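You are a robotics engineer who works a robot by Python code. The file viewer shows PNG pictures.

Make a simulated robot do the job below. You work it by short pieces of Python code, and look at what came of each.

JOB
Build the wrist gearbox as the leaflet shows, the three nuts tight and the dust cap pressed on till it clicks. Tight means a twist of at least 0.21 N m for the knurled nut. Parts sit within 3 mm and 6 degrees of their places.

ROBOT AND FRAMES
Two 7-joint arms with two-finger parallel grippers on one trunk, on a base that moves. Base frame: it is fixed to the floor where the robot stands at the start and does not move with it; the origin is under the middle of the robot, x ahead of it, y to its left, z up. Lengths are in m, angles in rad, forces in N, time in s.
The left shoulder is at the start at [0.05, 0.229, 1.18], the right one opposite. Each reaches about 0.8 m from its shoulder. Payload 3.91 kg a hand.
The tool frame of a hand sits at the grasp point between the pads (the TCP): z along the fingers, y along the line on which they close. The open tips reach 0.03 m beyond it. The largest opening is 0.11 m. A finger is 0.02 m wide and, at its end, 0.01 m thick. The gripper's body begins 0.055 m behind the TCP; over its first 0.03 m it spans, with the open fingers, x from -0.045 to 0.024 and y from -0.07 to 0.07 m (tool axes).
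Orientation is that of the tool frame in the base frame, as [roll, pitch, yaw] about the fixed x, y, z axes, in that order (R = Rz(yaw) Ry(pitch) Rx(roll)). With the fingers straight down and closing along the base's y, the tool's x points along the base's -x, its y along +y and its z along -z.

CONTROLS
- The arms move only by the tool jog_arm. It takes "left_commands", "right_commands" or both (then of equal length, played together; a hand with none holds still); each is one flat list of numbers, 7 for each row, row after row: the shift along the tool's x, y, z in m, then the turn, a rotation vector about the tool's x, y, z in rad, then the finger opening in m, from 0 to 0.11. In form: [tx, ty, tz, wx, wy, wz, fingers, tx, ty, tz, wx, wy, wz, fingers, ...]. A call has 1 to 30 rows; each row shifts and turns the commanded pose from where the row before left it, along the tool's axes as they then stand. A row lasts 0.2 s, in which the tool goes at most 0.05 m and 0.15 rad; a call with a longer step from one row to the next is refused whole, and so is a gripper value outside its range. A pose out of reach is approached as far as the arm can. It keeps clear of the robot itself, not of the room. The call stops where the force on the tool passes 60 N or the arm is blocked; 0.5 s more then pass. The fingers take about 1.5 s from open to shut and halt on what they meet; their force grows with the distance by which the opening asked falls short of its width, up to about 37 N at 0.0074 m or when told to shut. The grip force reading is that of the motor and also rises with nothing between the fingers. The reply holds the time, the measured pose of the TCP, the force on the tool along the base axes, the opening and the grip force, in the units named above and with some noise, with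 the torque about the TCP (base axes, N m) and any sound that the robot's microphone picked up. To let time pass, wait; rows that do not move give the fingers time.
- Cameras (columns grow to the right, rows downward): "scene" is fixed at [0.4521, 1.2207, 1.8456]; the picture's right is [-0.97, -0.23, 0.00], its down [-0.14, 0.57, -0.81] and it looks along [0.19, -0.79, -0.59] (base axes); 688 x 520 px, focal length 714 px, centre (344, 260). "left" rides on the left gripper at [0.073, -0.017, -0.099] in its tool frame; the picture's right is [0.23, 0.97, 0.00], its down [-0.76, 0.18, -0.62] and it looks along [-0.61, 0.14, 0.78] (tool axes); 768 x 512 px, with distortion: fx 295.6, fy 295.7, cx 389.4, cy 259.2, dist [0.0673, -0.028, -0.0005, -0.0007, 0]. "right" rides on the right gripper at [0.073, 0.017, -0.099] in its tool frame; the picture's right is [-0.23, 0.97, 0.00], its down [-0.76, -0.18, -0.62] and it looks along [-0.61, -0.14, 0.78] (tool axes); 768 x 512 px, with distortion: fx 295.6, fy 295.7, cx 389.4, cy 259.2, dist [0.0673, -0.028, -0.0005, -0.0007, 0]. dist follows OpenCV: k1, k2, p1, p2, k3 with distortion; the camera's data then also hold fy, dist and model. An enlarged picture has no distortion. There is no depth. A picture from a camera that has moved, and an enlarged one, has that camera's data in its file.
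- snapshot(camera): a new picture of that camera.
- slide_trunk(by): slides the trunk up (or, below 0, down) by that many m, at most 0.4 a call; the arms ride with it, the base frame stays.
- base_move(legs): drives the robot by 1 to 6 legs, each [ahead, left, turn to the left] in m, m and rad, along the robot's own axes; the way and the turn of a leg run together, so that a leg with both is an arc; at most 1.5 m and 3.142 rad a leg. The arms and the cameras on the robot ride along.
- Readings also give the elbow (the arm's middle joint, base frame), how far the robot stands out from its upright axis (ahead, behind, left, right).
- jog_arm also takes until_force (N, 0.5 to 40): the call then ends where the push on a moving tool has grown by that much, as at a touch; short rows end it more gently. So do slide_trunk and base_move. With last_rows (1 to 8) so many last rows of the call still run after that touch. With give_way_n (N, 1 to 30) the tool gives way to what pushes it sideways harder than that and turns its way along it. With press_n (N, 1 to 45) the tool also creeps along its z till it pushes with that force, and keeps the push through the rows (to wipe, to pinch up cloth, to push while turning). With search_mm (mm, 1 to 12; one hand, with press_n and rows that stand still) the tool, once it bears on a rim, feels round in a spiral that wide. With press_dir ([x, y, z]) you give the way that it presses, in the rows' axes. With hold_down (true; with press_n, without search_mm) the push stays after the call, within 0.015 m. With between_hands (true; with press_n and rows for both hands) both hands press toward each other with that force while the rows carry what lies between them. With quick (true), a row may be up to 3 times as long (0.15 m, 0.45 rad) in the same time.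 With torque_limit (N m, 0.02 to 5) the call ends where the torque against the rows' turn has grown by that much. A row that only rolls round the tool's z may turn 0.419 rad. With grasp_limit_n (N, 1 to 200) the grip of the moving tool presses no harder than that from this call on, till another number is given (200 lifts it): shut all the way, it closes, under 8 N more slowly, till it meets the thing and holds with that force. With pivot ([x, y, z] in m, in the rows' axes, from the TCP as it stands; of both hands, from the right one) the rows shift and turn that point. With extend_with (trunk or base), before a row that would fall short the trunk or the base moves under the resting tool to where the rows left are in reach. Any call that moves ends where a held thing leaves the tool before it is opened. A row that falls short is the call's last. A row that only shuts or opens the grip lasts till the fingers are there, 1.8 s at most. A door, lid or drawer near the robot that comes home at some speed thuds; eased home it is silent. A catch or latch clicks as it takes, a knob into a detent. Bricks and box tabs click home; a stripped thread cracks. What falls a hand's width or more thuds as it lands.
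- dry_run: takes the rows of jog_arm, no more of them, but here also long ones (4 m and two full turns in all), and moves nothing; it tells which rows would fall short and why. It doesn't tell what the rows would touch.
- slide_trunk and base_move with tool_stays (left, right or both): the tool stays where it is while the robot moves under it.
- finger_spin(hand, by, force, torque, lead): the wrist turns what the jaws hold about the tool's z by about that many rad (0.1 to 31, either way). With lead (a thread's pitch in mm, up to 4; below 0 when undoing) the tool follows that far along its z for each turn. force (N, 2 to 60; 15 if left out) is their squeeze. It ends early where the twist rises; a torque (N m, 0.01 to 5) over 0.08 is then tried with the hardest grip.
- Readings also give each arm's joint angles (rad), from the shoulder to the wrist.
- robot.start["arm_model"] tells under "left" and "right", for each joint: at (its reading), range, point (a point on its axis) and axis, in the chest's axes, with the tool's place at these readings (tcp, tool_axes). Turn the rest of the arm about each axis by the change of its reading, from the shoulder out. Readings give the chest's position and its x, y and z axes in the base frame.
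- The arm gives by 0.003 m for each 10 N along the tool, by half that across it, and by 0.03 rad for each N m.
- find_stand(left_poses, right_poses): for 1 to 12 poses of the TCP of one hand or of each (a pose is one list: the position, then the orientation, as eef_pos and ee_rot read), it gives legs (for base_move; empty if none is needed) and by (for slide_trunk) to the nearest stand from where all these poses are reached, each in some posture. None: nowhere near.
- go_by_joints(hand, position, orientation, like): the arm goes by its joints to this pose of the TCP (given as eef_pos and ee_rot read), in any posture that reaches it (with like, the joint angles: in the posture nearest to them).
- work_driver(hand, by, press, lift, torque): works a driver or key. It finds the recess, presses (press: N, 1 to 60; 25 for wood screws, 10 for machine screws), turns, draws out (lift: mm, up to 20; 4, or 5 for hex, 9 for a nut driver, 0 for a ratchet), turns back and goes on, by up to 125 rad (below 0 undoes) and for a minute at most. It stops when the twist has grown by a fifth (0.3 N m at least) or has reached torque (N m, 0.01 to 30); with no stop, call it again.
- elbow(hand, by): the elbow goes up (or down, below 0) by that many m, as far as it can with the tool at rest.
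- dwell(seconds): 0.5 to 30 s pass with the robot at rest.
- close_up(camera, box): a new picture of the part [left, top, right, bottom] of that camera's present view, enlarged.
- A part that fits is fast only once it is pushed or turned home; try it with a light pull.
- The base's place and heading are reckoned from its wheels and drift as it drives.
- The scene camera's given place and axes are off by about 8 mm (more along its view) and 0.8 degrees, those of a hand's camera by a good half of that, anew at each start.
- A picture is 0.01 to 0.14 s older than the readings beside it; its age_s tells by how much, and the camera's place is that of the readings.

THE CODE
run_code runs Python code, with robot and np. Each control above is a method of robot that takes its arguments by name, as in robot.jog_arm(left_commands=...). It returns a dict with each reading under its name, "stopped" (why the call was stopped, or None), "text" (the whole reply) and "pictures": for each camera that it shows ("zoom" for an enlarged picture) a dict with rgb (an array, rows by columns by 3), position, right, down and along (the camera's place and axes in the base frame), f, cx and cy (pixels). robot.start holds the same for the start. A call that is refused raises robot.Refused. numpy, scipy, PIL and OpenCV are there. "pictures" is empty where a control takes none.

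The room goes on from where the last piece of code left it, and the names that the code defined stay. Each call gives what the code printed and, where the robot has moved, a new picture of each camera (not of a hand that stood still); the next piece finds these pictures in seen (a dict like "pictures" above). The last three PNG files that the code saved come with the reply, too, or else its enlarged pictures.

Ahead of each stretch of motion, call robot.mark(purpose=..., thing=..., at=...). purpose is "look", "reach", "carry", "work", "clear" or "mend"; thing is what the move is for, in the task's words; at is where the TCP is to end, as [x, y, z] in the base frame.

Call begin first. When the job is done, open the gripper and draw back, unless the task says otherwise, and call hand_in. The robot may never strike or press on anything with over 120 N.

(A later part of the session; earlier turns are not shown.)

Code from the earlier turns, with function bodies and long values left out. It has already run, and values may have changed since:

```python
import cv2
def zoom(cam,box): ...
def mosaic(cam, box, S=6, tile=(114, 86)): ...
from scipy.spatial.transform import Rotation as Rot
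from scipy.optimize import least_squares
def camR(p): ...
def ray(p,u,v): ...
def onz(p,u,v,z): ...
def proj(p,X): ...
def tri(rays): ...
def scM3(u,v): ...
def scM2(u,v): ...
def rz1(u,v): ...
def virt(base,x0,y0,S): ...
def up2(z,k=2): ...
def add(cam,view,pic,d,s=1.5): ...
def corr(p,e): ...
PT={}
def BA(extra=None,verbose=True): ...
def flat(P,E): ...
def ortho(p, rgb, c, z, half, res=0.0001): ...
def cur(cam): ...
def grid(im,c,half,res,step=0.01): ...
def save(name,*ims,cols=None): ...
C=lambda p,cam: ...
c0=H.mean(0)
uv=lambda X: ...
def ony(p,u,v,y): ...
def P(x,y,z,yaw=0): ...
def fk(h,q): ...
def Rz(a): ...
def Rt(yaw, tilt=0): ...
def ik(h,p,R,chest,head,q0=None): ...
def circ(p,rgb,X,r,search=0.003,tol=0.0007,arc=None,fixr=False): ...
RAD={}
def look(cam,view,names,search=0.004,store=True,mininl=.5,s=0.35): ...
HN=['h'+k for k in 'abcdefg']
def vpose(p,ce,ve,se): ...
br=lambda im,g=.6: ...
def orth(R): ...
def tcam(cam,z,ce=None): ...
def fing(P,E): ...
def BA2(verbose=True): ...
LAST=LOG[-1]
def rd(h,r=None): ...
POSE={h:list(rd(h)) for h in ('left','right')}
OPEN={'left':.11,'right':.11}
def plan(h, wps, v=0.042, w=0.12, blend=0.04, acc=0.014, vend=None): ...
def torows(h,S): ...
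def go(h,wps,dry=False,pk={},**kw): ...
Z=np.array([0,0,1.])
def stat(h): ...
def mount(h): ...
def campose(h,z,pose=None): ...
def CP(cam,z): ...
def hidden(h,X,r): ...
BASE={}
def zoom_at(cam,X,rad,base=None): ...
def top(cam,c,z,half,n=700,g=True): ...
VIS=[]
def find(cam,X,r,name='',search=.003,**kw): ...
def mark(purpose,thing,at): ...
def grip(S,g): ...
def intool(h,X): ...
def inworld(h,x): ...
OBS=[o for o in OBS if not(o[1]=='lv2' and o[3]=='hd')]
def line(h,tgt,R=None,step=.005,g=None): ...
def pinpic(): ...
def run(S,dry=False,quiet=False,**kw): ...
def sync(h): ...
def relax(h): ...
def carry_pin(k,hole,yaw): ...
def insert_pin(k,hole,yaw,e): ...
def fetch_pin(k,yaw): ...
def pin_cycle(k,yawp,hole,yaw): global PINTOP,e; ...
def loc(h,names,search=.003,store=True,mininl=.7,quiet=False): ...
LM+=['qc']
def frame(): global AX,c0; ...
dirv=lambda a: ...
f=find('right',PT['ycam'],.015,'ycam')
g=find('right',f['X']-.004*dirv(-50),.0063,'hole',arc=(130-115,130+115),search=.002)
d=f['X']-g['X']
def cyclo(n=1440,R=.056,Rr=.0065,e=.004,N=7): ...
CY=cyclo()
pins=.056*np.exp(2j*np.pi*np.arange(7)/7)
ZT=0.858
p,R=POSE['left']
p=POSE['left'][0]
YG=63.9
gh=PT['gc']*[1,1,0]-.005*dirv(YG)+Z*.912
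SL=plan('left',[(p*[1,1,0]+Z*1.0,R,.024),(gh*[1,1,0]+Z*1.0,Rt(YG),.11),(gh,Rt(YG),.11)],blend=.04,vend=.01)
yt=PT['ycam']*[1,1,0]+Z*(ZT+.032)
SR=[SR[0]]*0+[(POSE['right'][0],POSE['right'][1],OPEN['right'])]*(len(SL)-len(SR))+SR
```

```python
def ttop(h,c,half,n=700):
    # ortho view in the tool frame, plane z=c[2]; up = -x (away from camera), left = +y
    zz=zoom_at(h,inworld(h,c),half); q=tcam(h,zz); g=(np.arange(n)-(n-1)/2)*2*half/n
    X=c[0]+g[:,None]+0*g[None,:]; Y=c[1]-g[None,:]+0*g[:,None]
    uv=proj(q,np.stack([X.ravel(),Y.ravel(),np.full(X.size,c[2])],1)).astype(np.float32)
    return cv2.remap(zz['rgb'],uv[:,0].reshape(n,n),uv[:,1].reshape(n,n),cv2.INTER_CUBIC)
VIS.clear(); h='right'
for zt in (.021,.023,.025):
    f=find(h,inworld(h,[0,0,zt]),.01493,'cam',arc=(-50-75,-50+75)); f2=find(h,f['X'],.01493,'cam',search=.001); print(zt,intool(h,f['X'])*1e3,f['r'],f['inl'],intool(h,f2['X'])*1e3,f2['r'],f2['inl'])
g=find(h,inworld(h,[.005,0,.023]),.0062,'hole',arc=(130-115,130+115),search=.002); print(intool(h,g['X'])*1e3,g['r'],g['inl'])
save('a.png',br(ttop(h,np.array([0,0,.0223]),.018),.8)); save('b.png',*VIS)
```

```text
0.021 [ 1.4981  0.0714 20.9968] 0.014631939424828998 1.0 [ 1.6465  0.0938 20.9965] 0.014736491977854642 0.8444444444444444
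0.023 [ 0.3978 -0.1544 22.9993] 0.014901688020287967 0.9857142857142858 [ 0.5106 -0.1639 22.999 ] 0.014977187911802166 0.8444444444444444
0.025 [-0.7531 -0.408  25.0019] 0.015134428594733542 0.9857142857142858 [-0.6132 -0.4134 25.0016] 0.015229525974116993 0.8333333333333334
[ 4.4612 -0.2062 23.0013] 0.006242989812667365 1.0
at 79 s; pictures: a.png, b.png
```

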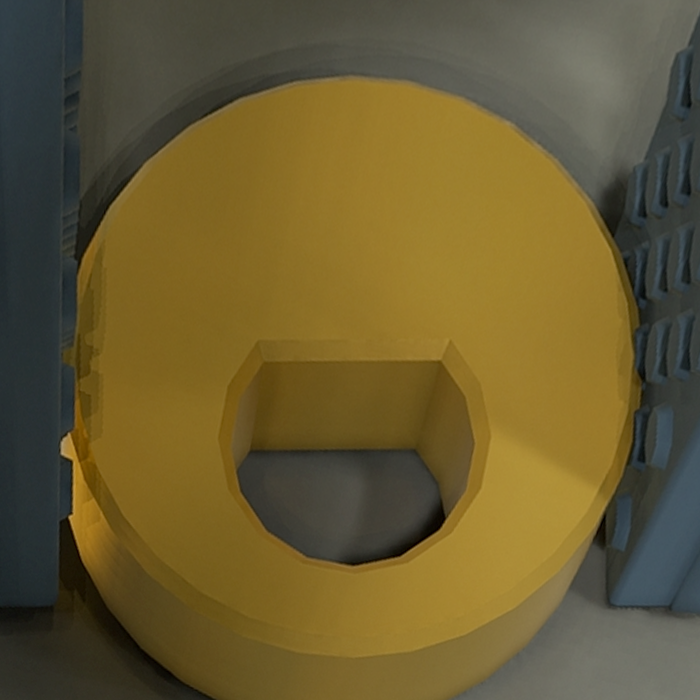

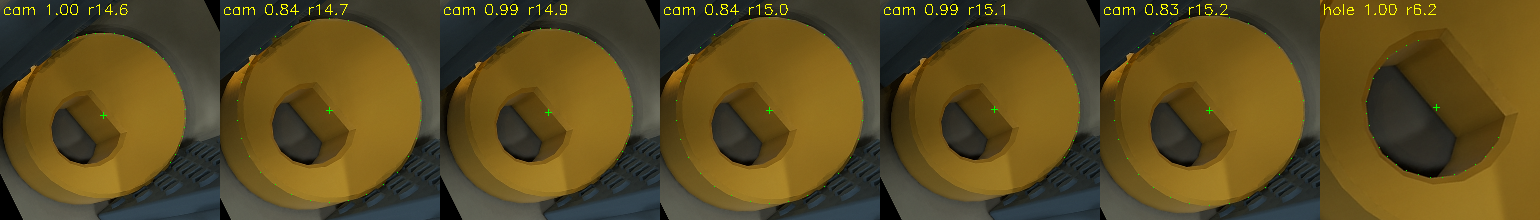

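```python
LMA=['studA','studB','studC','rivL','rivR']+['q'+k for k in 'abcdefg']+['r1','r5','r6','nut2','nut3']
HOLE=np.array([.00452,-.0002,.0229]); h='right'; p,R=POSE[h]; R2=Rt(AX)
hv=c0*[1,1,0]+Z*(.8995+.008+.0095)-R2@HOLE
S=plan(h,[(p*[1,1,0]+Z*.997,R,None),(hv*[1,1,0]+Z*.997,R2,None),(hv,R2,None)],blend=.05,vend=.01)
run({h:S},dry=True)
mark('carry','yellow cam',hv); run({h:S})
loc(h,LMA); sync(h)
g=find(h,inworld(h,HOLE),.0062,'hole',arc=(AX+180-115,AX+180+115),search=.002); print(intool(h,g['X'])*1e3,g['r'],g['inl'],(g['X']-c0)*1e3)
save('a.png',br(zoom('right',[300,130,480,260])['rgb'],.8)); save('b.png',*VIS,cols=6)
```

```text
19 every row is in reach
right t 83.5 n 19 pos [ 0.5378 -0.0199  0.9401] d [-0.2  1.2  0.2] [-0.3  2.8  5. ] F [-0.6, 0.0, -0.7] T [-0.02, 0.01, 0.02] w 0.0285 36.9 q [2.079, 0.056, -2.264, 1.847, 2.007, -0.864, 3.009]
rv29 ['studA', 'studB', 'qa', 'qd'] rms 0.36 pose [ 0.5378 -0.0209  0.9396] vs read [ 0.  -0.3  0.  -0.1 -0.  -0.9]
[ 4.2819  0.0955 22.8999] 0.006573610274737033 0.9 [-0.0425 -0.1963 36.9667]
at 84 s; pictures: scene, right, a.png, b.png
```

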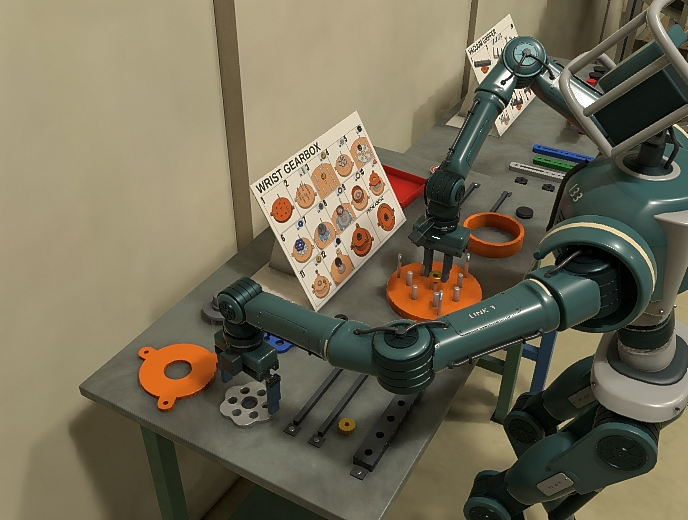

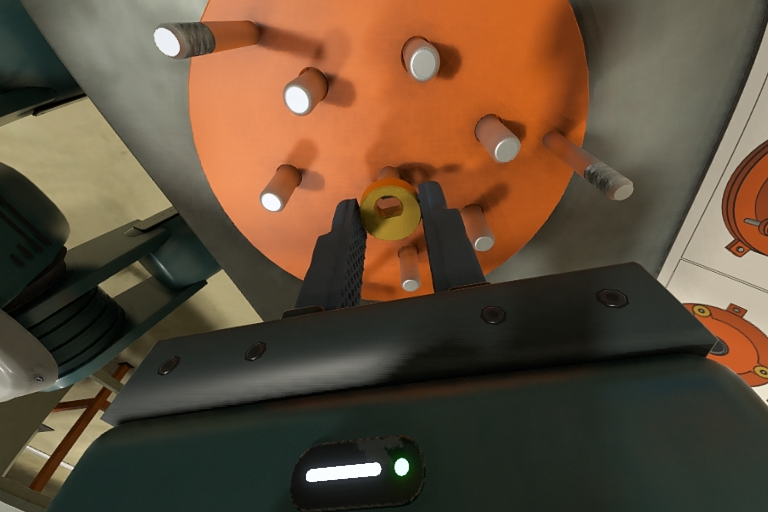

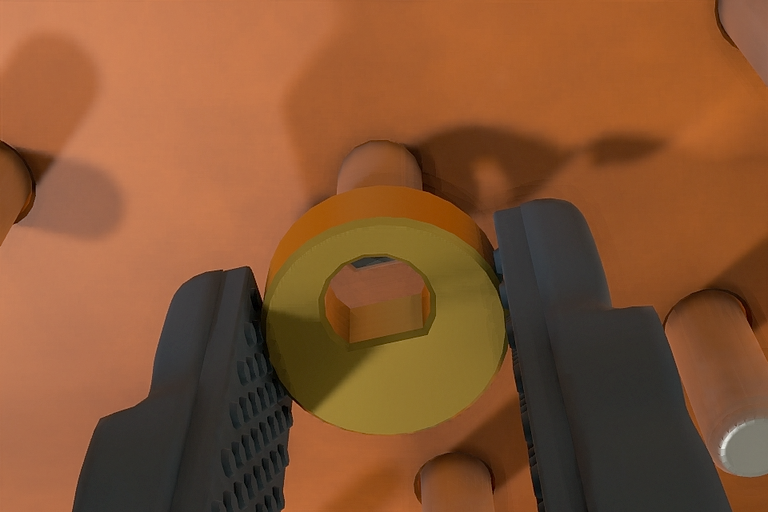

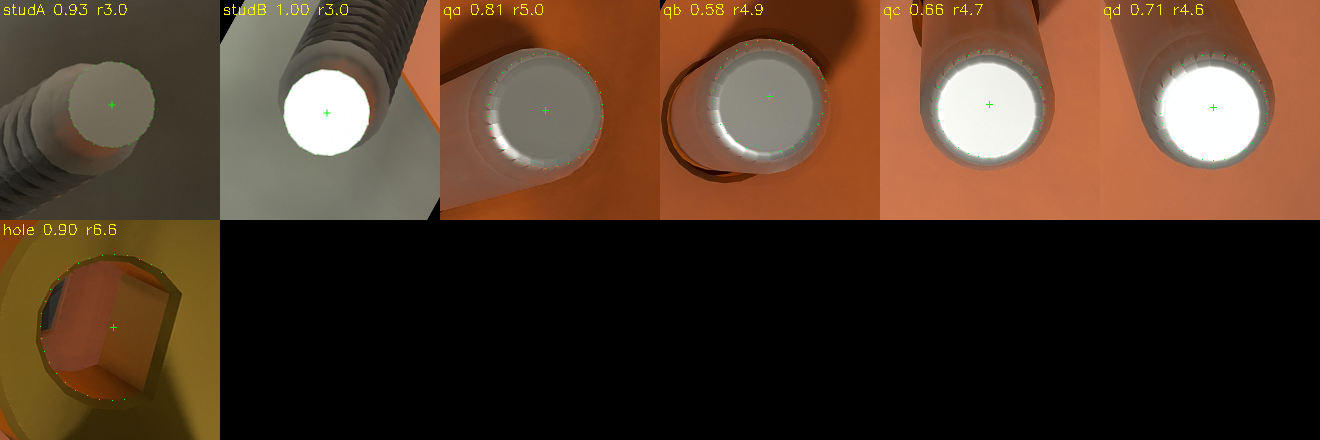

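```python
VIS.clear(); ZP=c0[2]+.0006
g=find(h,[c0[0],c0[1],ZP],.006,'foot',arc=(AX+180-75,AX+180+75),search=.002,fixr=True); print((g['X']-c0)*1e3,g['inl'])
f2=find(h,inworld(h,[.0005,-.0002,.0229]),.01493,'cam',search=.001); print(intool(h,f2['X'])*1e3,f2['r'])
print('hole-c0',(inworld(h,HOLE)-c0)*1e3, 'yaw',np.degrees(np.arctan2(-POSE[h][1][1,0],-POSE[h][1][0,0])),POSE[h][1][:,2])
save('b.png',*VIS)
err=(inworld(h,HOLE)-g['X'])[:2]
if np.linalg.norm(err)<.001:
    a=(c0+g['X'])/2*[1,1,0]+Z*(.8995+.003+.0095)-R2@HOLE; tgt=a*[1,1,0]+Z*(ZP+.0324-.002)
    mark('carry','yellow cam',tgt)
    run({h:[(a,R2,0.)]+[(a+(tgt-a)*t,R2,0.) for t in np.linspace(0,1,7)[1:]]},until_force=9)
    loc(h,LMA,store=False); print('cam bottom over plate',(inworld(h,[0,0,.0324])[2]-ZP)*1e3)
    save('a.png',br(zoom('right',[300,130,480,260])['rgb'],.8))
```

```text
[-0.0526 -0.2743  0.6   ] 0.8857142857142857
[ 0.6608 -0.2147 22.8997] 0.01488810545213511
hole-c0 [-0.2621  0.1133 36.9667] yaw -105.7996324883912 [-0.0025 -0.0013 -1.    ]
right t 85.7 n 7 pos [ 0.5373 -0.0211  0.9126] d [-0.6  0.1  1.9] [ 0.2 -2.8 -4. ] F [0.3, -0.3, 0.4] T [0.0, -0.03, 0.03] w 0.0285 36.9 q [2.075, -0.017, -2.358, 1.833, 2.03, -0.752, 3.007]
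!! stopped in row 7 (right hand): the force on the tool changed by as much as was asked; the commanded pose now lies on the row's line, as far along as the tool got ["stopped in row 7 (right hand): the force on the tool changed by as much as was asked; the commanded pose now lies on the row's line, as far along as the tool got"]
rv30 ['studB', 'qa'] rms 0.05 pose [ 0.538  -0.0215  0.9129] vs read [ 0.3 -0.2  0.7  0.1 -0.   0.1]
cam bottom over plate 0.20632525345376518
at 86 s; pictures: scene, right, b.png, a.png
```

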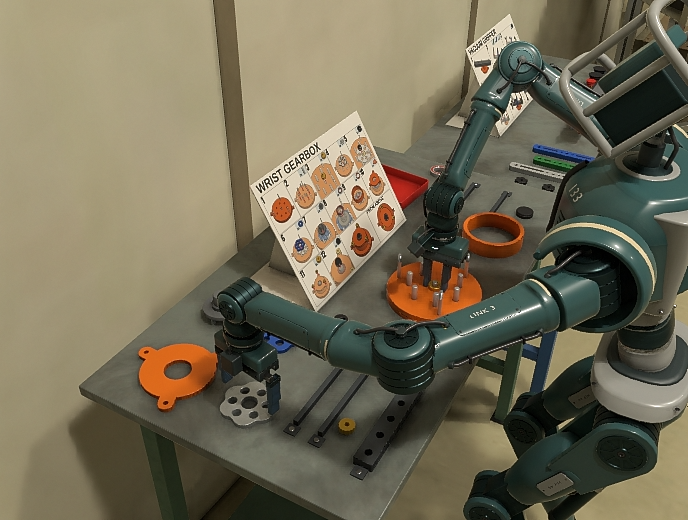

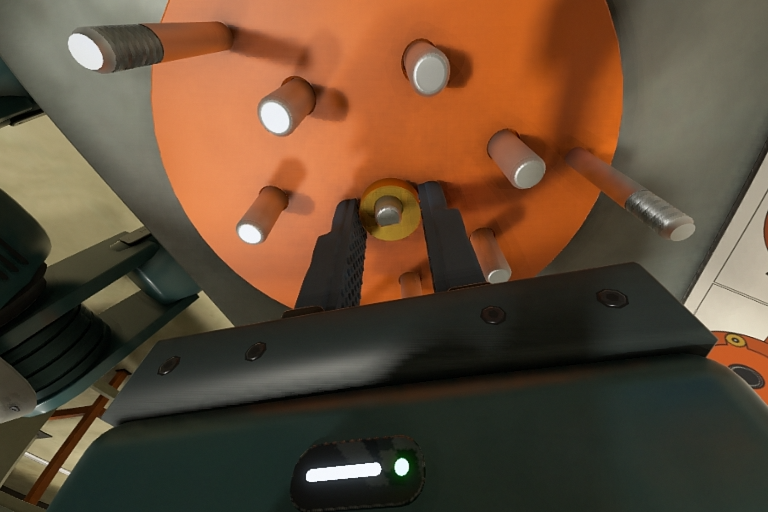

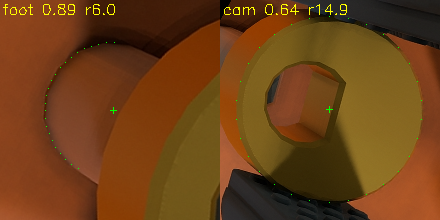

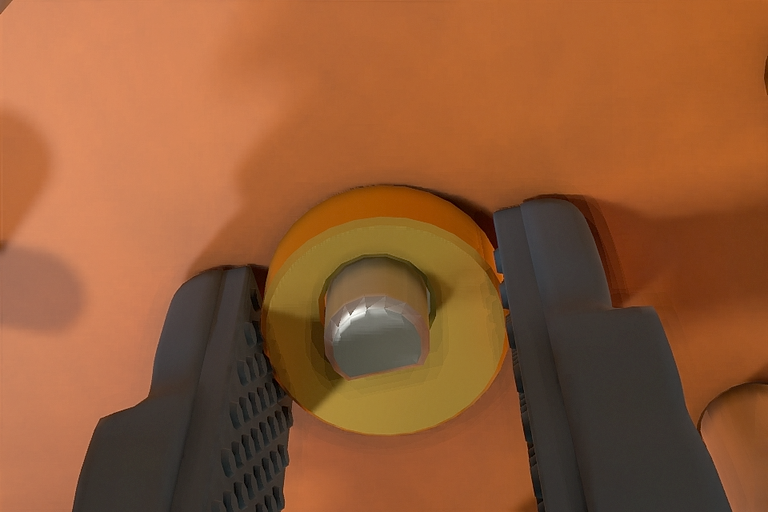

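```python
print(LAST['left_gripper_width'])
BASE.clear(); GL=['r3','r4','r5','r6','r2','nut1','gc','g1','g2','g3','bc','b1','b2','cB','cC','cover']
def discfit(h,X,ang,search=.003,nm='d'):
    # 6-dof fit of centre hole + six holes (chamfer's lower edge); returns centre, R (x along a hole)
    M=[np.zeros(3)]+[.031*dirv(60*k) for k in range(6)]; X=np.array(X,float); R=Rz(np.radians(ang)) if np.isscalar(ang) else ang
    for it in range(2):
        F={}
        if it: del VIS[-n:]
        n0=len(VIS)
        for i,m in enumerate(M):
            r=.0085 if i else .01525
            if hidden(h,X+R@m,r)>2: continue
            f=find(h,X+R@m,r,nm+str(i),search if it==0 else .001)
            if f and f['inl']>.6 and abs(f['r']-r)<.0004: F[i]=f
        n=len(VIS)-n0
        def e(x):
            Rr=Rot.from_rotvec(x[3:]).as_matrix()@R
            return np.concatenate([(proj(campose(h,f['z']),X+x[:3]+Rr@M[i])[0]-f['uv'])/f['z']['f']*.15/.0001 for i,f in F.items()]+[x[3:5]/.05])
        s=least_squares(e,np.zeros(6),x_scale=1e-3,loss='soft_l1'); X=X+s.x[:3]; R=Rot.from_rotvec(s.x[3:]).as_matrix()@R
    print(nm,'n',len(F),'rms',np.sqrt(np.mean(s.fun**2)).round(2),'centre',X,'ang %.2f'%np.degrees(np.arctan2(R[1,0],R[0,0])),'normal',np.round(np.degrees(R[:2,2]),2),'in tool',np.round(intool(h,X)*1e3,2))
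    return X,R
loc('left',GL); sync('left'); VIS.clear()
Xg,Rg=discfit('left',PT['gc'],3.9); save('b.png',*VIS)
YG=np.degrees(np.arctan2(Rg[1,0],Rg[0,0]))+60
sync('right'); p,R=POSE['right']
mark('clear','yellow cam',[.52,-.36,1.02]); run({'right':[(p,R,.042)]},quiet=True); relax('right'); p=POSE['right'][0]
SR=plan('right',[(p*[1,1,0]+Z*1.0,R,.044),(np.array([.52,-.36,1.03]),Rt(20),.07)],blend=.04)
gh=PT['gc']*[1,1,0]-.005*dirv(YG)+Z*.9015
SL=line('left',gh,Rt(YG),step=.003,g=.11)
run({'left':SL,'right':SR})
loc('left',GL); sync('left'); print(intool('left',PT['gc'])*1e3)
loc('right',LMA+['bearing','cap']); sync('right')
save('a.png',br(zoom('left',[230,110,560,320])['rgb'],.8))
```

```text
0.1077
lv31 ['r3', 'r4', 'gc', 'g1', 'g2', 'g3', 'cC', 'cover'] rms 0.09 pose [0.821  0.3704 0.9121] vs read [ 1.  -1.   0.7 -0.5 -0.3  0.7]
d n 7 rms 0.09 centre [0.8215 0.3784 0.8681] ang 3.81 normal [-0.07 -0.07] in tool [-7.29  3.18 44.01]
left t 91.6 n 23 pos [0.8169 0.3751 0.9013] d [-2.4  1.  -0.2] [ 1.5 -3.7 -1.1] F [0.1, 0.3, -0.2] T [-0.01, -0.03, 0.03] w 0.1077 0.1 q [1.297, 0.962, -1.396, 1.086, -1.688, 1.45, -1.628]
right t 91.6 n 23 pos [ 0.5182 -0.3605  1.0268] d [-1.8 -0.5 -3.2] [ 7.6 -4.7 -4.5] F [-0.4, 0.7, 0.6] T [-0.03, -0.03, 0.04] w 0.0698 0.1 q [2.11, 1.066, -2.142, 1.78, 1.805, -1.431, -0.002]
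lv32 ['r3', 'r4', 'gc', 'g1', 'g2', 'g3', 'cC', 'cover'] rms 0.09 pose [0.8193 0.3737 0.9016] vs read [ 1.2 -0.7 -0.  -0.4  0.2  0.2]
[-5.2838  0.2466 33.8944]
drop nut3 [1.3328 0.6748]
rv33 ['nut2', 'bearing'] rms 0.06 pose [ 0.5153 -0.3614  1.0301] vs read [-3.2 -1.4  3.1 -0.1  0.2 -4.2]
at 92 s; pictures: scene, right, left, b.png, a.png
```

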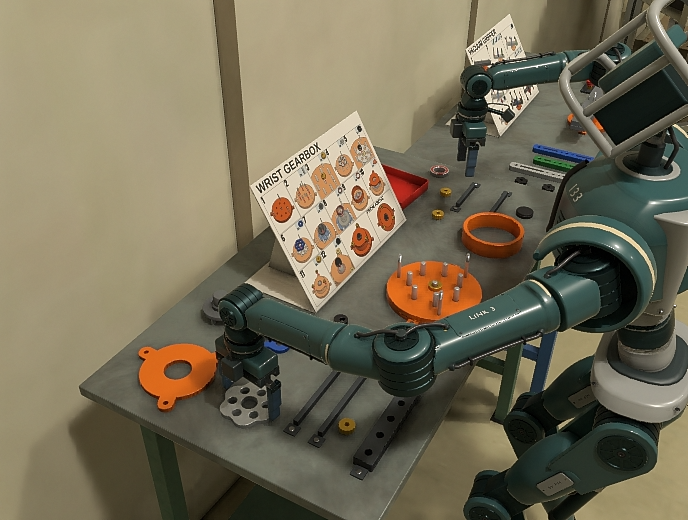

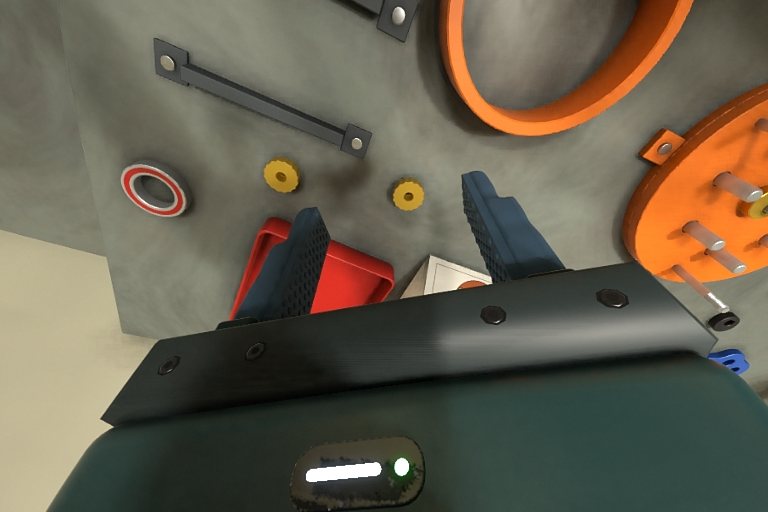

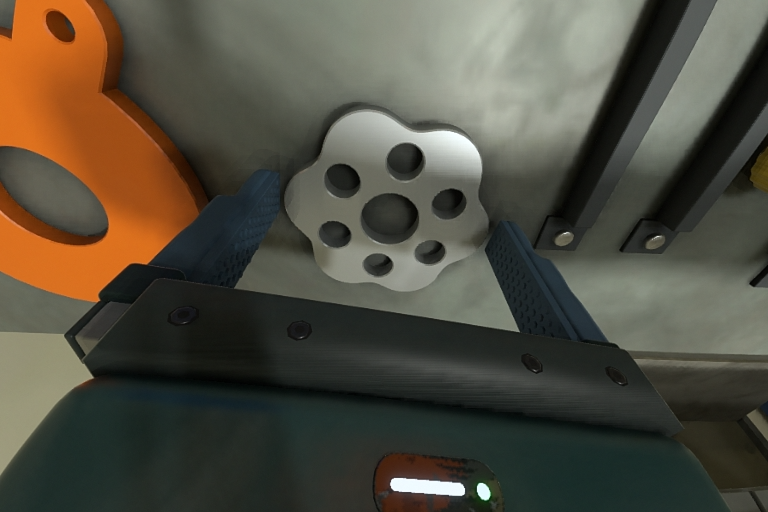

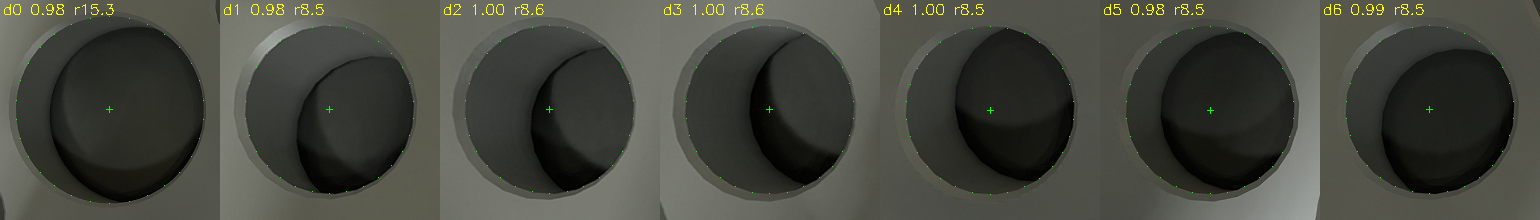

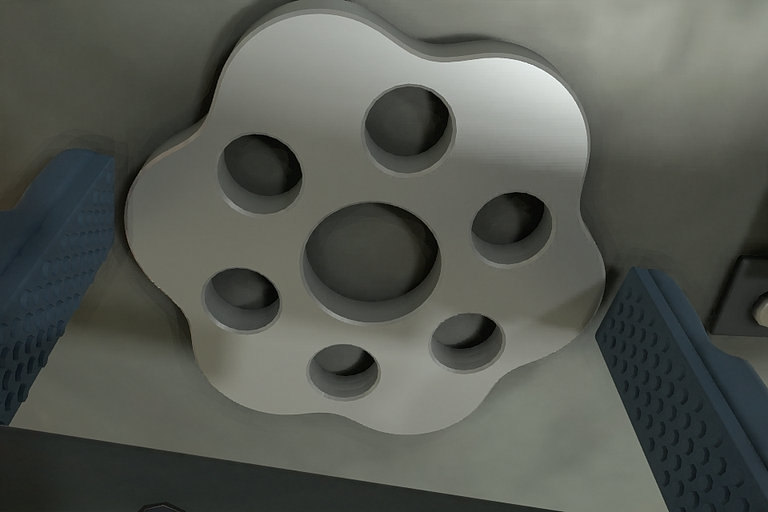

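```python
OBS=[o for o in OBS if o[1]!='rv33']
h='left'; YG=3.81+30+2; R2=Rt(YG); gt=PT['gc']*[1,1,0]+.015*dirv(YG)+Z*(ZT+.0315)
mark('reach','grey disc',gt)
S=plan(h,[(gt*[1,1,0]+Z*.907,R2,.11),(gt,R2,.11)],blend=.004,acc=.012,vend=.005)
run({h:S})
loc(h,GL); sync(h); print(intool(h,PT['gc'])*1e3, 'tips over table',(inworld(h,[0,0,.03])[2]-ZT)*1e3)
save('a.png',br(zoom('left',[230,90,560,310])['rgb'],.8))
```

```text
left t 94.2 n 11 pos [0.833  0.3891 0.8897] d [-0.7  1.7  0.2] [-0.5 -0.3  3.6] F [0.5, -0.9, 2.5] T [0.07, 0.02, -0.01] w 0.1076 0.0 q [1.292, 0.908, -1.398, 0.937, -1.679, 1.429, -2.21]
lv34 ['r4', 'gc', 'g1', 'g2', 'g3', 'cC'] rms 0.05 pose [0.8337 0.3881 0.8906] vs read [ 0.9 -0.9  0.  -0.2 -0.3  0.2]
[15.4379 -0.5252 22.8702] tips over table 2.6059953504934397
at 94 s; pictures: scene, left, a.png
```

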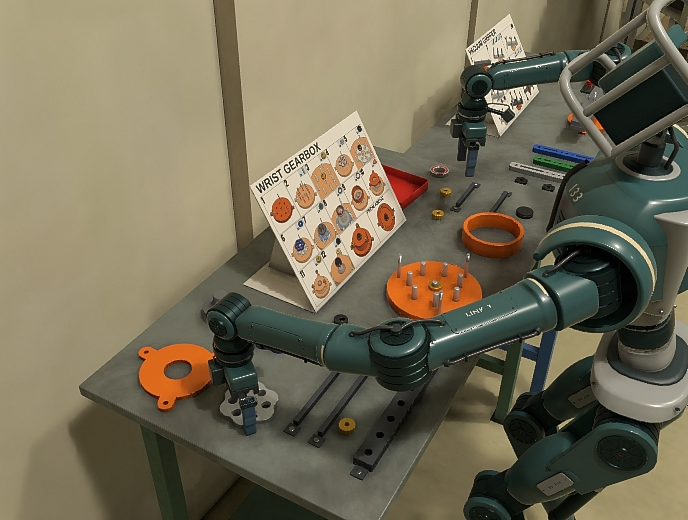

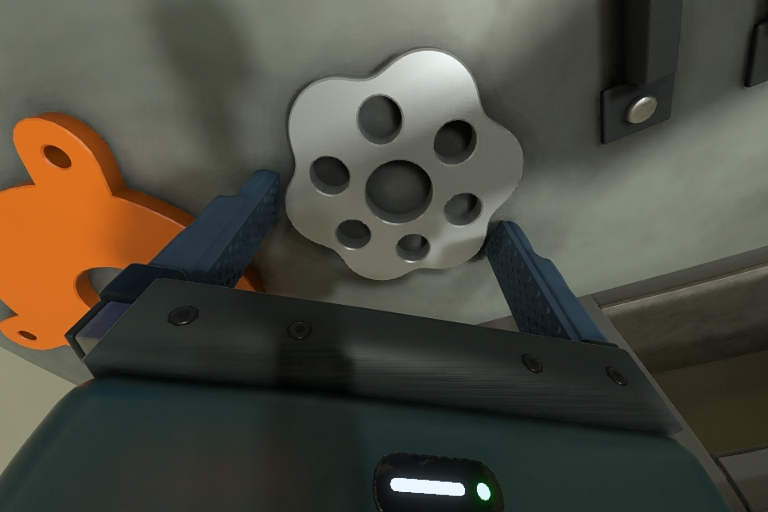

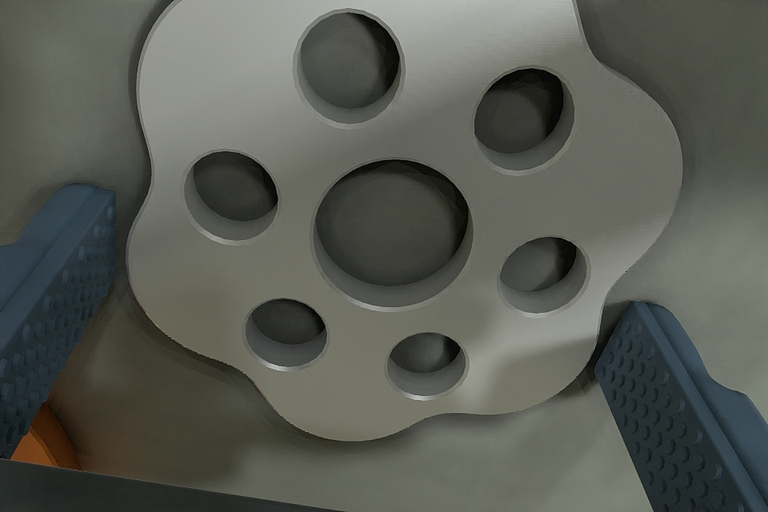

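```python
p,R=POSE[h]; p2=p+Z*.0016
run({h:[(p2,R,.104),(p2,R,0.)]})
for n in ('gc','g1','g2','g3'): GL.remove(n)
loc(h,GL); sync(h); VIS.clear()
Xg,Rg=discfit(h,PT['gc'],3.81); DT=(intool(h,Xg),POSE[h][1].T@Rg)
save('a.png',br(zoom('left',[230,90,560,310])['rgb'],.8))
```

```text
left t 95.7 n 2 pos [0.8331 0.3902 0.8906] d [-0.6  2.1 -1.6] [-1.2  1.3 -3.3] F [0.5, -0.9, -1.0] T [0.09, 0.04, 0.03] w 0.0975 36.9 q [1.292, 0.913, -1.398, 0.942, -1.677, 1.429, -2.211]
lv35 ['r4', 'cC'] rms 0.01 pose [0.8335 0.3888 0.8908] vs read [ 0.4 -0.8 -0.1 -0.  -0.  -0.2]
d n 7 rms 0.06 centre [0.8207 0.3802 0.8679] ang 4.27 normal [-0.04 -0.02] in tool [15.36  0.59 22.92]
at 96 s; pictures: scene, left, a.png
```

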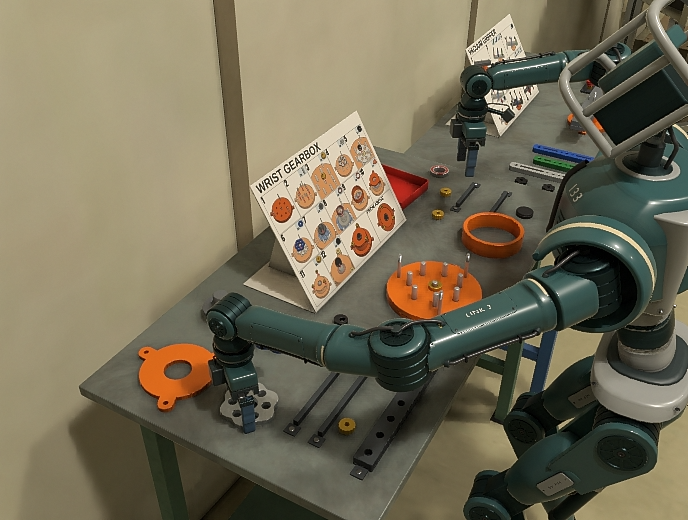

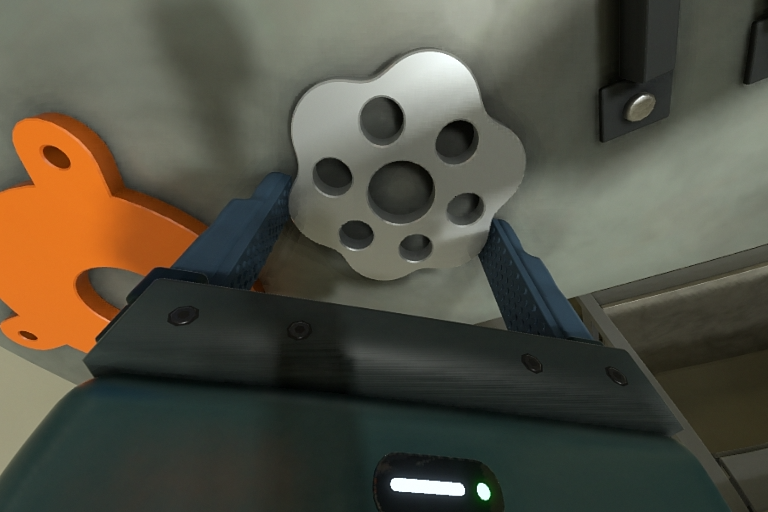

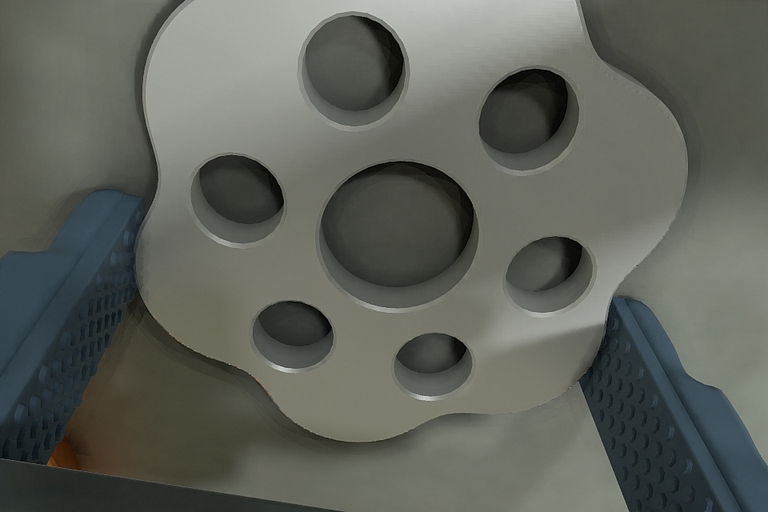

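```python
def handfor(Xd,Rd,T): R=Rd@T[1].T; return np.array(Xd)-R@T[0],R
GC=c0*[1,1,0]+.004*dirv(AX); RG=Rz(np.radians(AX+120))
hv,R2=handfor(GC+Z*.929,RG,DT); p,R=POSE[h]
S=plan(h,[(p*[1,1,0]+Z*1.0,R,None),(hv*[1,1,0]+Z*1.0,R2,None),(hv,R2,None)],blend=.035,v=.038,acc=.011,vend=.008)
run({h:S},dry=True)
mark('carry','grey disc',hv); run({h:S})
loc(h,LMA+['bcam','nut2']); sync(h)
Xg,Rg=discfit(h,inworld(h,DT[0]),POSE[h][1]@DT[1]); DT=(intool(h,Xg),POSE[h][1].T@Rg); print((Xg-GC)*1e3)
save('b.png',*VIS,cols=7); save('a.png',br(zoom('left',[230,40,600,300])['rgb'],.8))
```

```text
21 every row is in reach
left t 100.9 n 21 pos [ 0.5498 -0.0098  0.952 ] d [0.7 0.1 0.1] [ 1.5  3.2 -1. ] F [-0.2, -0.4, -4.2] T [0.04, -0.02, 0.0] w 0.0975 37.3 q [1.372, 0.326, -1.475, 1.845, -1.74, 1.649, -0.565]
lv36 ['rivL'] rms 0.03 pose [ 0.5504 -0.0115  0.9514] vs read [ 0.8 -1.4 -0.7 -0.2 -0.1 -0.1]
d n 7 rms 0.78 centre [ 0.5389 -0.0222  0.9288] ang 13.91 normal [-0.06  0.26] in tool [15.59  0.58 22.61]
[  1.002   -1.7058 928.8263]
at 101 s; pictures: scene, left, b.png, a.png
```

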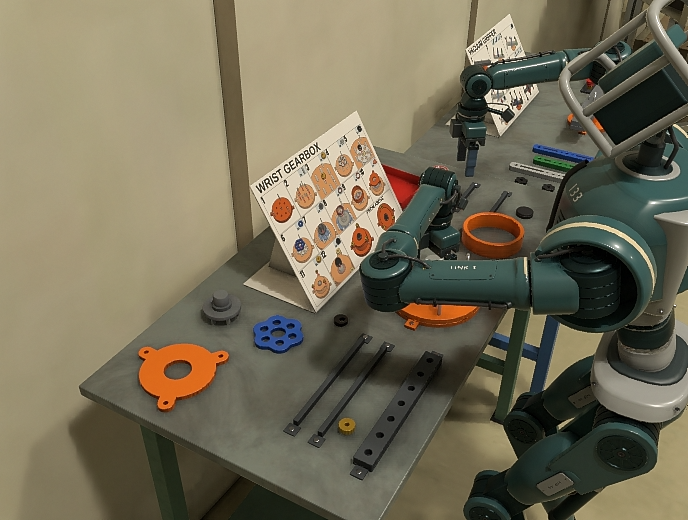

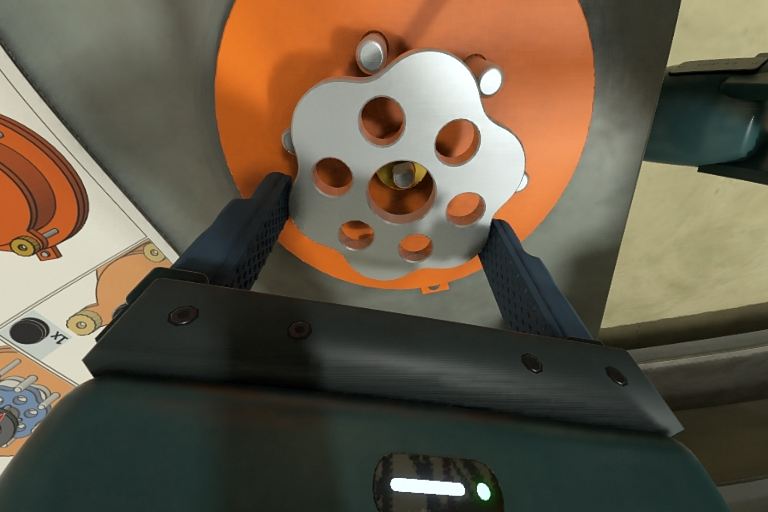

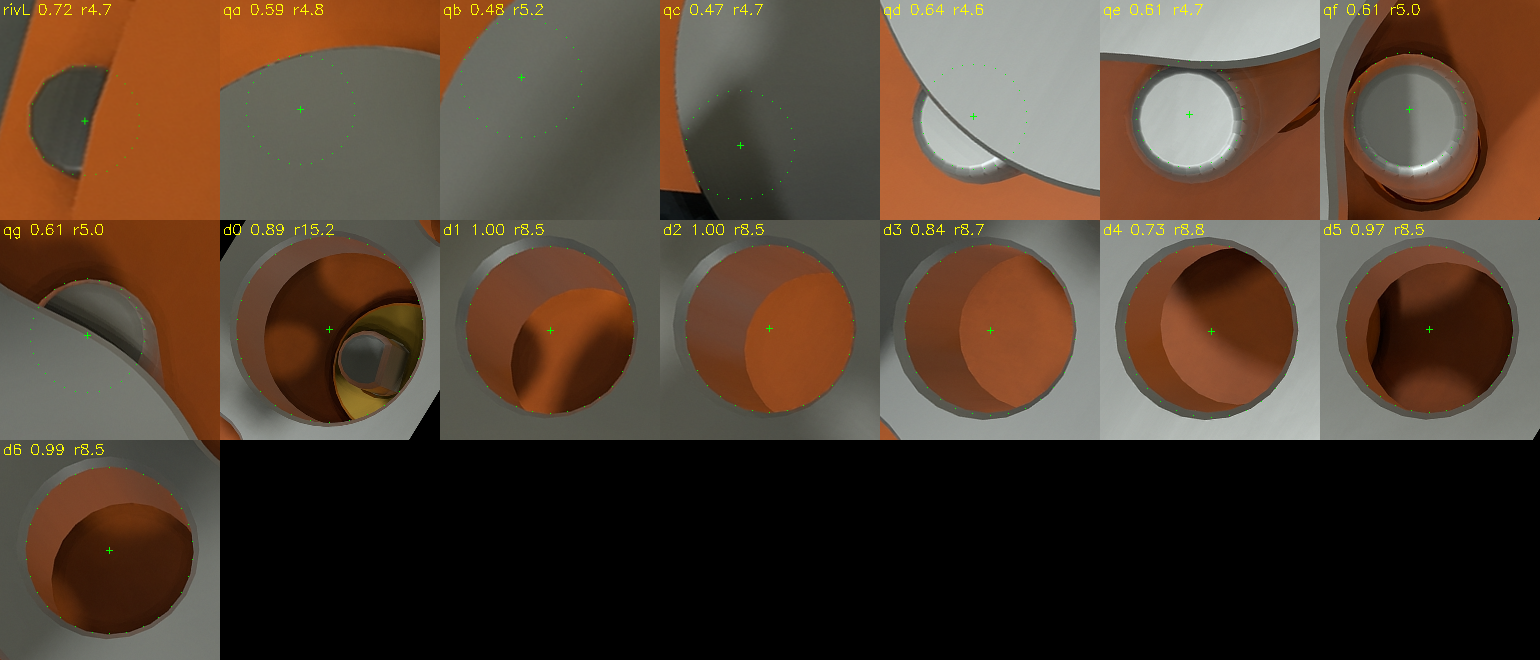

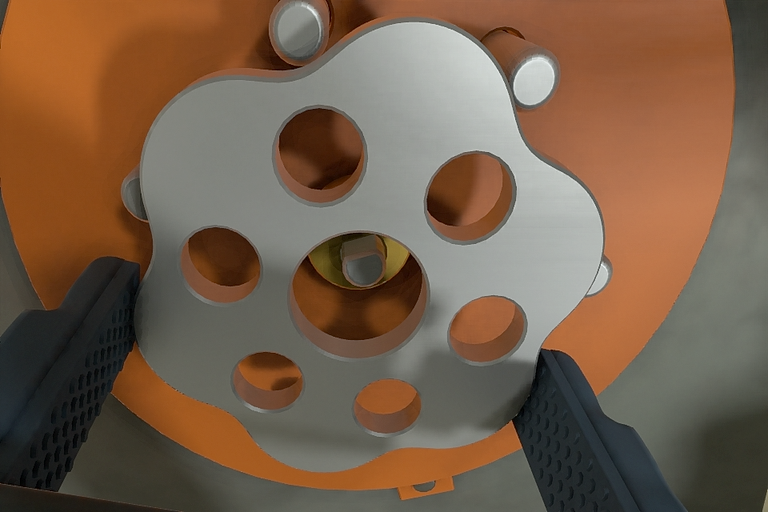

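```python
VIS.clear()
POSE[h][0]=POSE[h][0]+[-.0005,.001,.0003]
for n in ('qe','qf'):
    for r in (.0041,):
        f=find(h,PT[n],r,n,search=.002,tol=.0004); print(n,(f['X']-PT[n])*1e3,f['r'],f['inl'],(PT[n]-PT['h'+n[1]])*1e3)
f=find(h,GC+Z*(ZP+.0094),.01493,'ycam',search=.002,arc=(0,100),fixr=True); print('cam',(f['X']-GC)*1e3,f['inl'])
save('b.png',*VIS)
im=top(h,c0,ZP,.11,1100); cv2.circle(im,(550,550),500,(0,255,0),1)
im2=top(h,c0,ZP+.0195,.012,600); cv2.circle(im2,(300,300),150,(0,255,0),1)
save('a.png',im,im2)
```

```text
qe [-0.3263  1.3117  0.    ] 0.004127909012579231 0.8555555555555555 [ 0.2811 -0.0149 32.6013]
qf [-0.3656  1.2634  0.    ] 0.004099975951708169 0.9555555555555556 [ 0.3071  0.0767 32.5531]
cam [ -0.2691   1.1832 889.6765] 1.0
at 101 s; pictures: b.png
```

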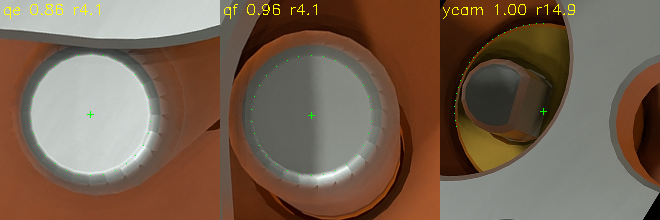

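```python
POSE[h][0]=POSE[h][0]+[.0003,-.00125,0]; sync(h)
for k in 'abcdefg': RAD['q'+k]=.0041
_find=find
def find(cam,X,r,name='',search=.003,**kw):
    if name[:1]=='q' and 'tol' not in kw: kw['tol']=.0004
    return _find(cam,X,r,name,search,**kw)
hv,R2=handfor(GC+Z*.9235,RG,DT)
mark('carry','grey disc',hv); run({h:line(h,hv,R2,step=.003)})
def camcheck(Xc,zc,arc):
    f=find(h,Xc+Z*zc,.01493,'cam',search=.002,arc=arc,fixr=True); print('cam',(f['X']-Xc)[:2]*1e3,f['inl']); return f
loc(h,['qe','qf']); f=camcheck(GC,ZP+.0094,(0,100)); sync(h)
Xg,Rg=discfit(h,inworld(h,DT[0]),POSE[h][1]@DT[1]); print((Xg-GC)*1e3)
save('a.png',br(zoom('left',[230,20,600,300])['rgb'],.8))
```

```text
left t 101.7 n 2 pos [ 0.5491 -0.0087  0.9466] d [-0.3  1.2  0.5] [-4.4 -0.5 -0.7] F [0.0, 0.5, -4.5] T [0.03, -0.07, 0.04] w 0.0975 37.0 q [1.365, 0.333, -1.482, 1.852, -1.751, 1.642, -0.564]
lv37 ['qe', 'qf'] rms 0.05 pose [ 0.5492 -0.0096  0.9467] vs read [ 0.1 -1.2 -0.2 -0.  -0.   0.1]
cam [ 0.0747 -0.0571] 1.0
d n 7 rms 0.88 centre [ 0.5378 -0.0203  0.9241] ang 13.87 normal [0.03 0.24] in tool [15.56  0.58 22.62]
[ -0.0988   0.2296 924.1404]
at 102 s; pictures: scene, left, a.png
```

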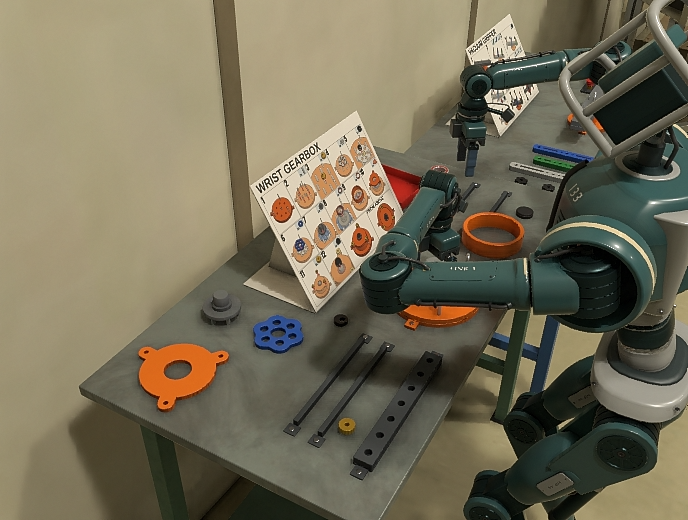

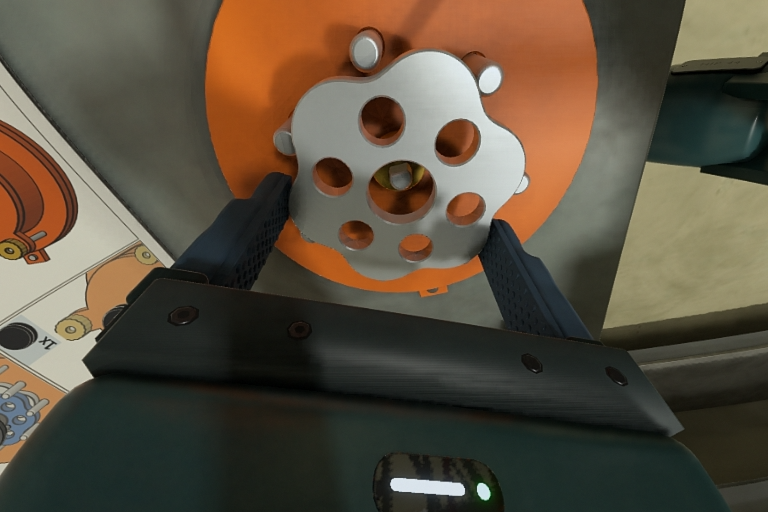

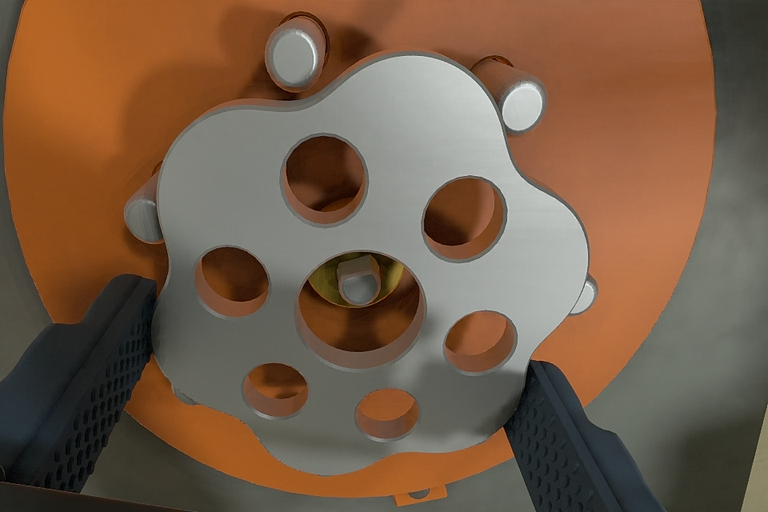

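```python
tgt,R2=handfor(GC+Z*(ZP+.0094-.0015),RG,DT)
mark('carry','grey disc',tgt); run({h:line(h,tgt,R2,step=.004)},until_force=8)
loc(h,['q'+k for k in 'abcdefg'])
Xg,Rg=discfit(h,inworld(h,DT[0]),POSE[h][1]@DT[1]); print((Xg-GC-Z*(ZP+.0094))*1e3)
save('a.png',br(zoom('left',[230,20,600,300])['rgb'],.8))
```

```text
left t 103.9 n 9 pos [ 0.5485 -0.0086  0.912 ] d [-0.9  1.3  1.2] [ 0.6 -5.4  1.3] F [0.2, 1.1, 0.7] T [-0.16, -0.16, -0.01] w 0.0975 37.1 q [1.312, 0.33, -1.532, 1.827, -1.819, 1.592, -0.576]
lv38 ['qc', 'qd', 'qe', 'qf'] rms 0.07 pose [ 0.5488 -0.0099  0.9126] vs read [ 0.5 -0.7 -0.  -0.   0.   0.1]
d n 7 rms 0.59 centre [ 0.5377 -0.0202  0.8893] ang 14.01 normal [-0.23 -0.58] in tool [15.24  0.6  23.21]
[-0.2616  0.2606 -0.3675]
at 104 s; pictures: scene, left, a.png
```

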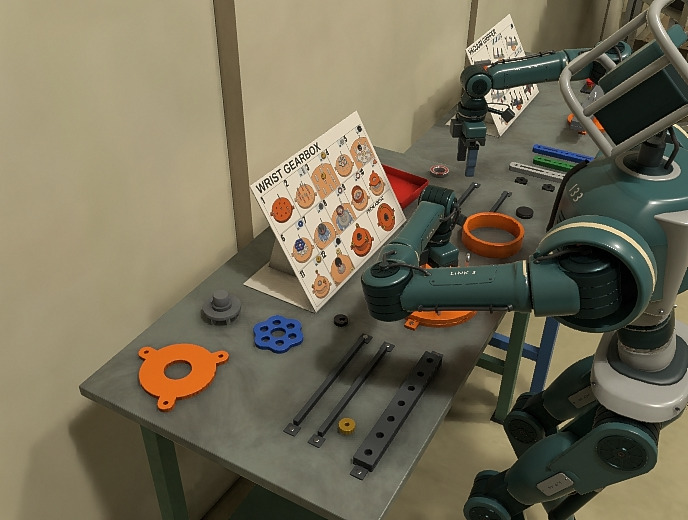

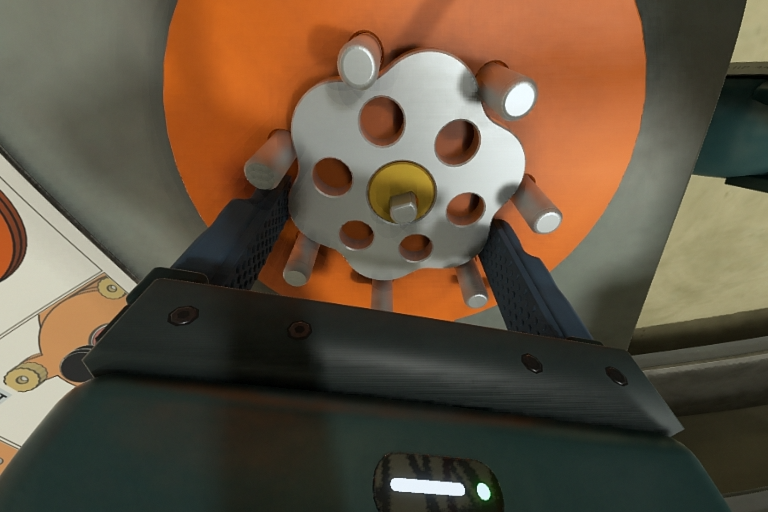

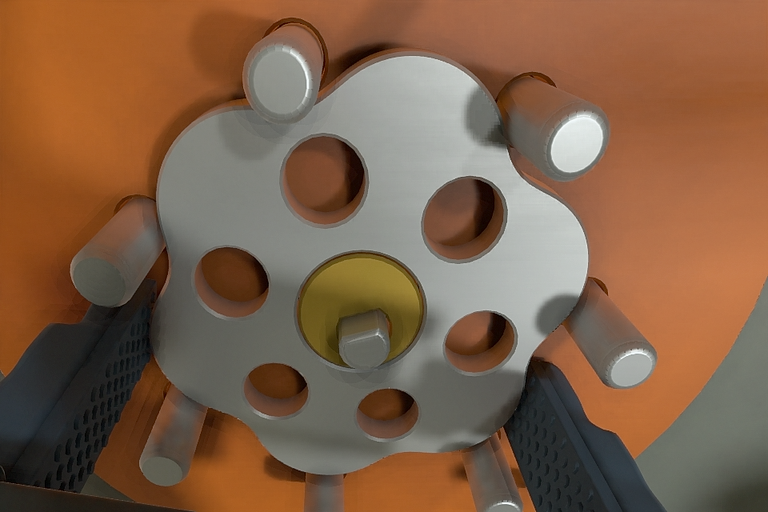

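```python
p,R=POSE[h]
mark('clear','grey disc',p+Z*.08); run({h:[(p,R,.105)]},quiet=True); print(LAST['left_gripper_width']); relax(h); p=POSE[h][0]; POSE[h][1]=R
bt=PT['bcam']*[1,1,0]+Z*.8922
S=plan(h,[(p*[1,1,0]+Z*.955,R,.105),(p*[1,1,0]+Z*.997,R,.10),(bt*[1,1,0]+Z*.997,Rt(-15),.05),(bt,Rt(-15),.044)],blend=.035,vend=.008)
mark('reach','black cam',bt); run({h:grip(S,0.)})
LMB=['r3','r4','r5','r6','r1','rivL','bc','b1','b2','cC','cover','studA','studB','nut1']
loc(h,LMB); sync(h); VIS.clear()
f=find(h,PT['bcam'],.01493,'cam',arc=(-15-75,-15+75)); print(intool(h,f['X'])*1e3,f['r'],f['inl'])
g=find(h,f['X']-.004*dirv(-15),.0062,'hole',arc=(-15-110,-15+110),search=.002); print(intool(h,g['X'])*1e3,g['r'],g['inl'])
save('a.png',br(ttop(h,intool(h,f['X'])-[0,0,.0006],.018),.5)); save('b.png',*[br(v,.6) for v in VIS])
```

```text
0.1052
left t 109.6 n 18 pos [0.713  0.1175 0.8907] d [-2.1  3.8 -1.5] [0.8 9.1 5.2] F [0.9, 0.6, 0.8] T [-0.02, 0.01, 0.01] w 0.0289 37.4 q [1.302, 0.634, -1.484, 1.513, -1.775, 1.491, -2.241]
lv39 ['r6'] rms 0.01 pose [0.7133 0.116  0.8906] vs read [ 0.5 -1.1 -0.1 -0.  -0.   0. ]
[-1.8906  0.2695 22.7314] 0.01493640397600797 0.7285714285714285
[ 1.785   0.0302 22.7634] 0.006210313697041034 0.9714285714285714
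at 110 s; pictures: scene, left, a.png, b.png
```

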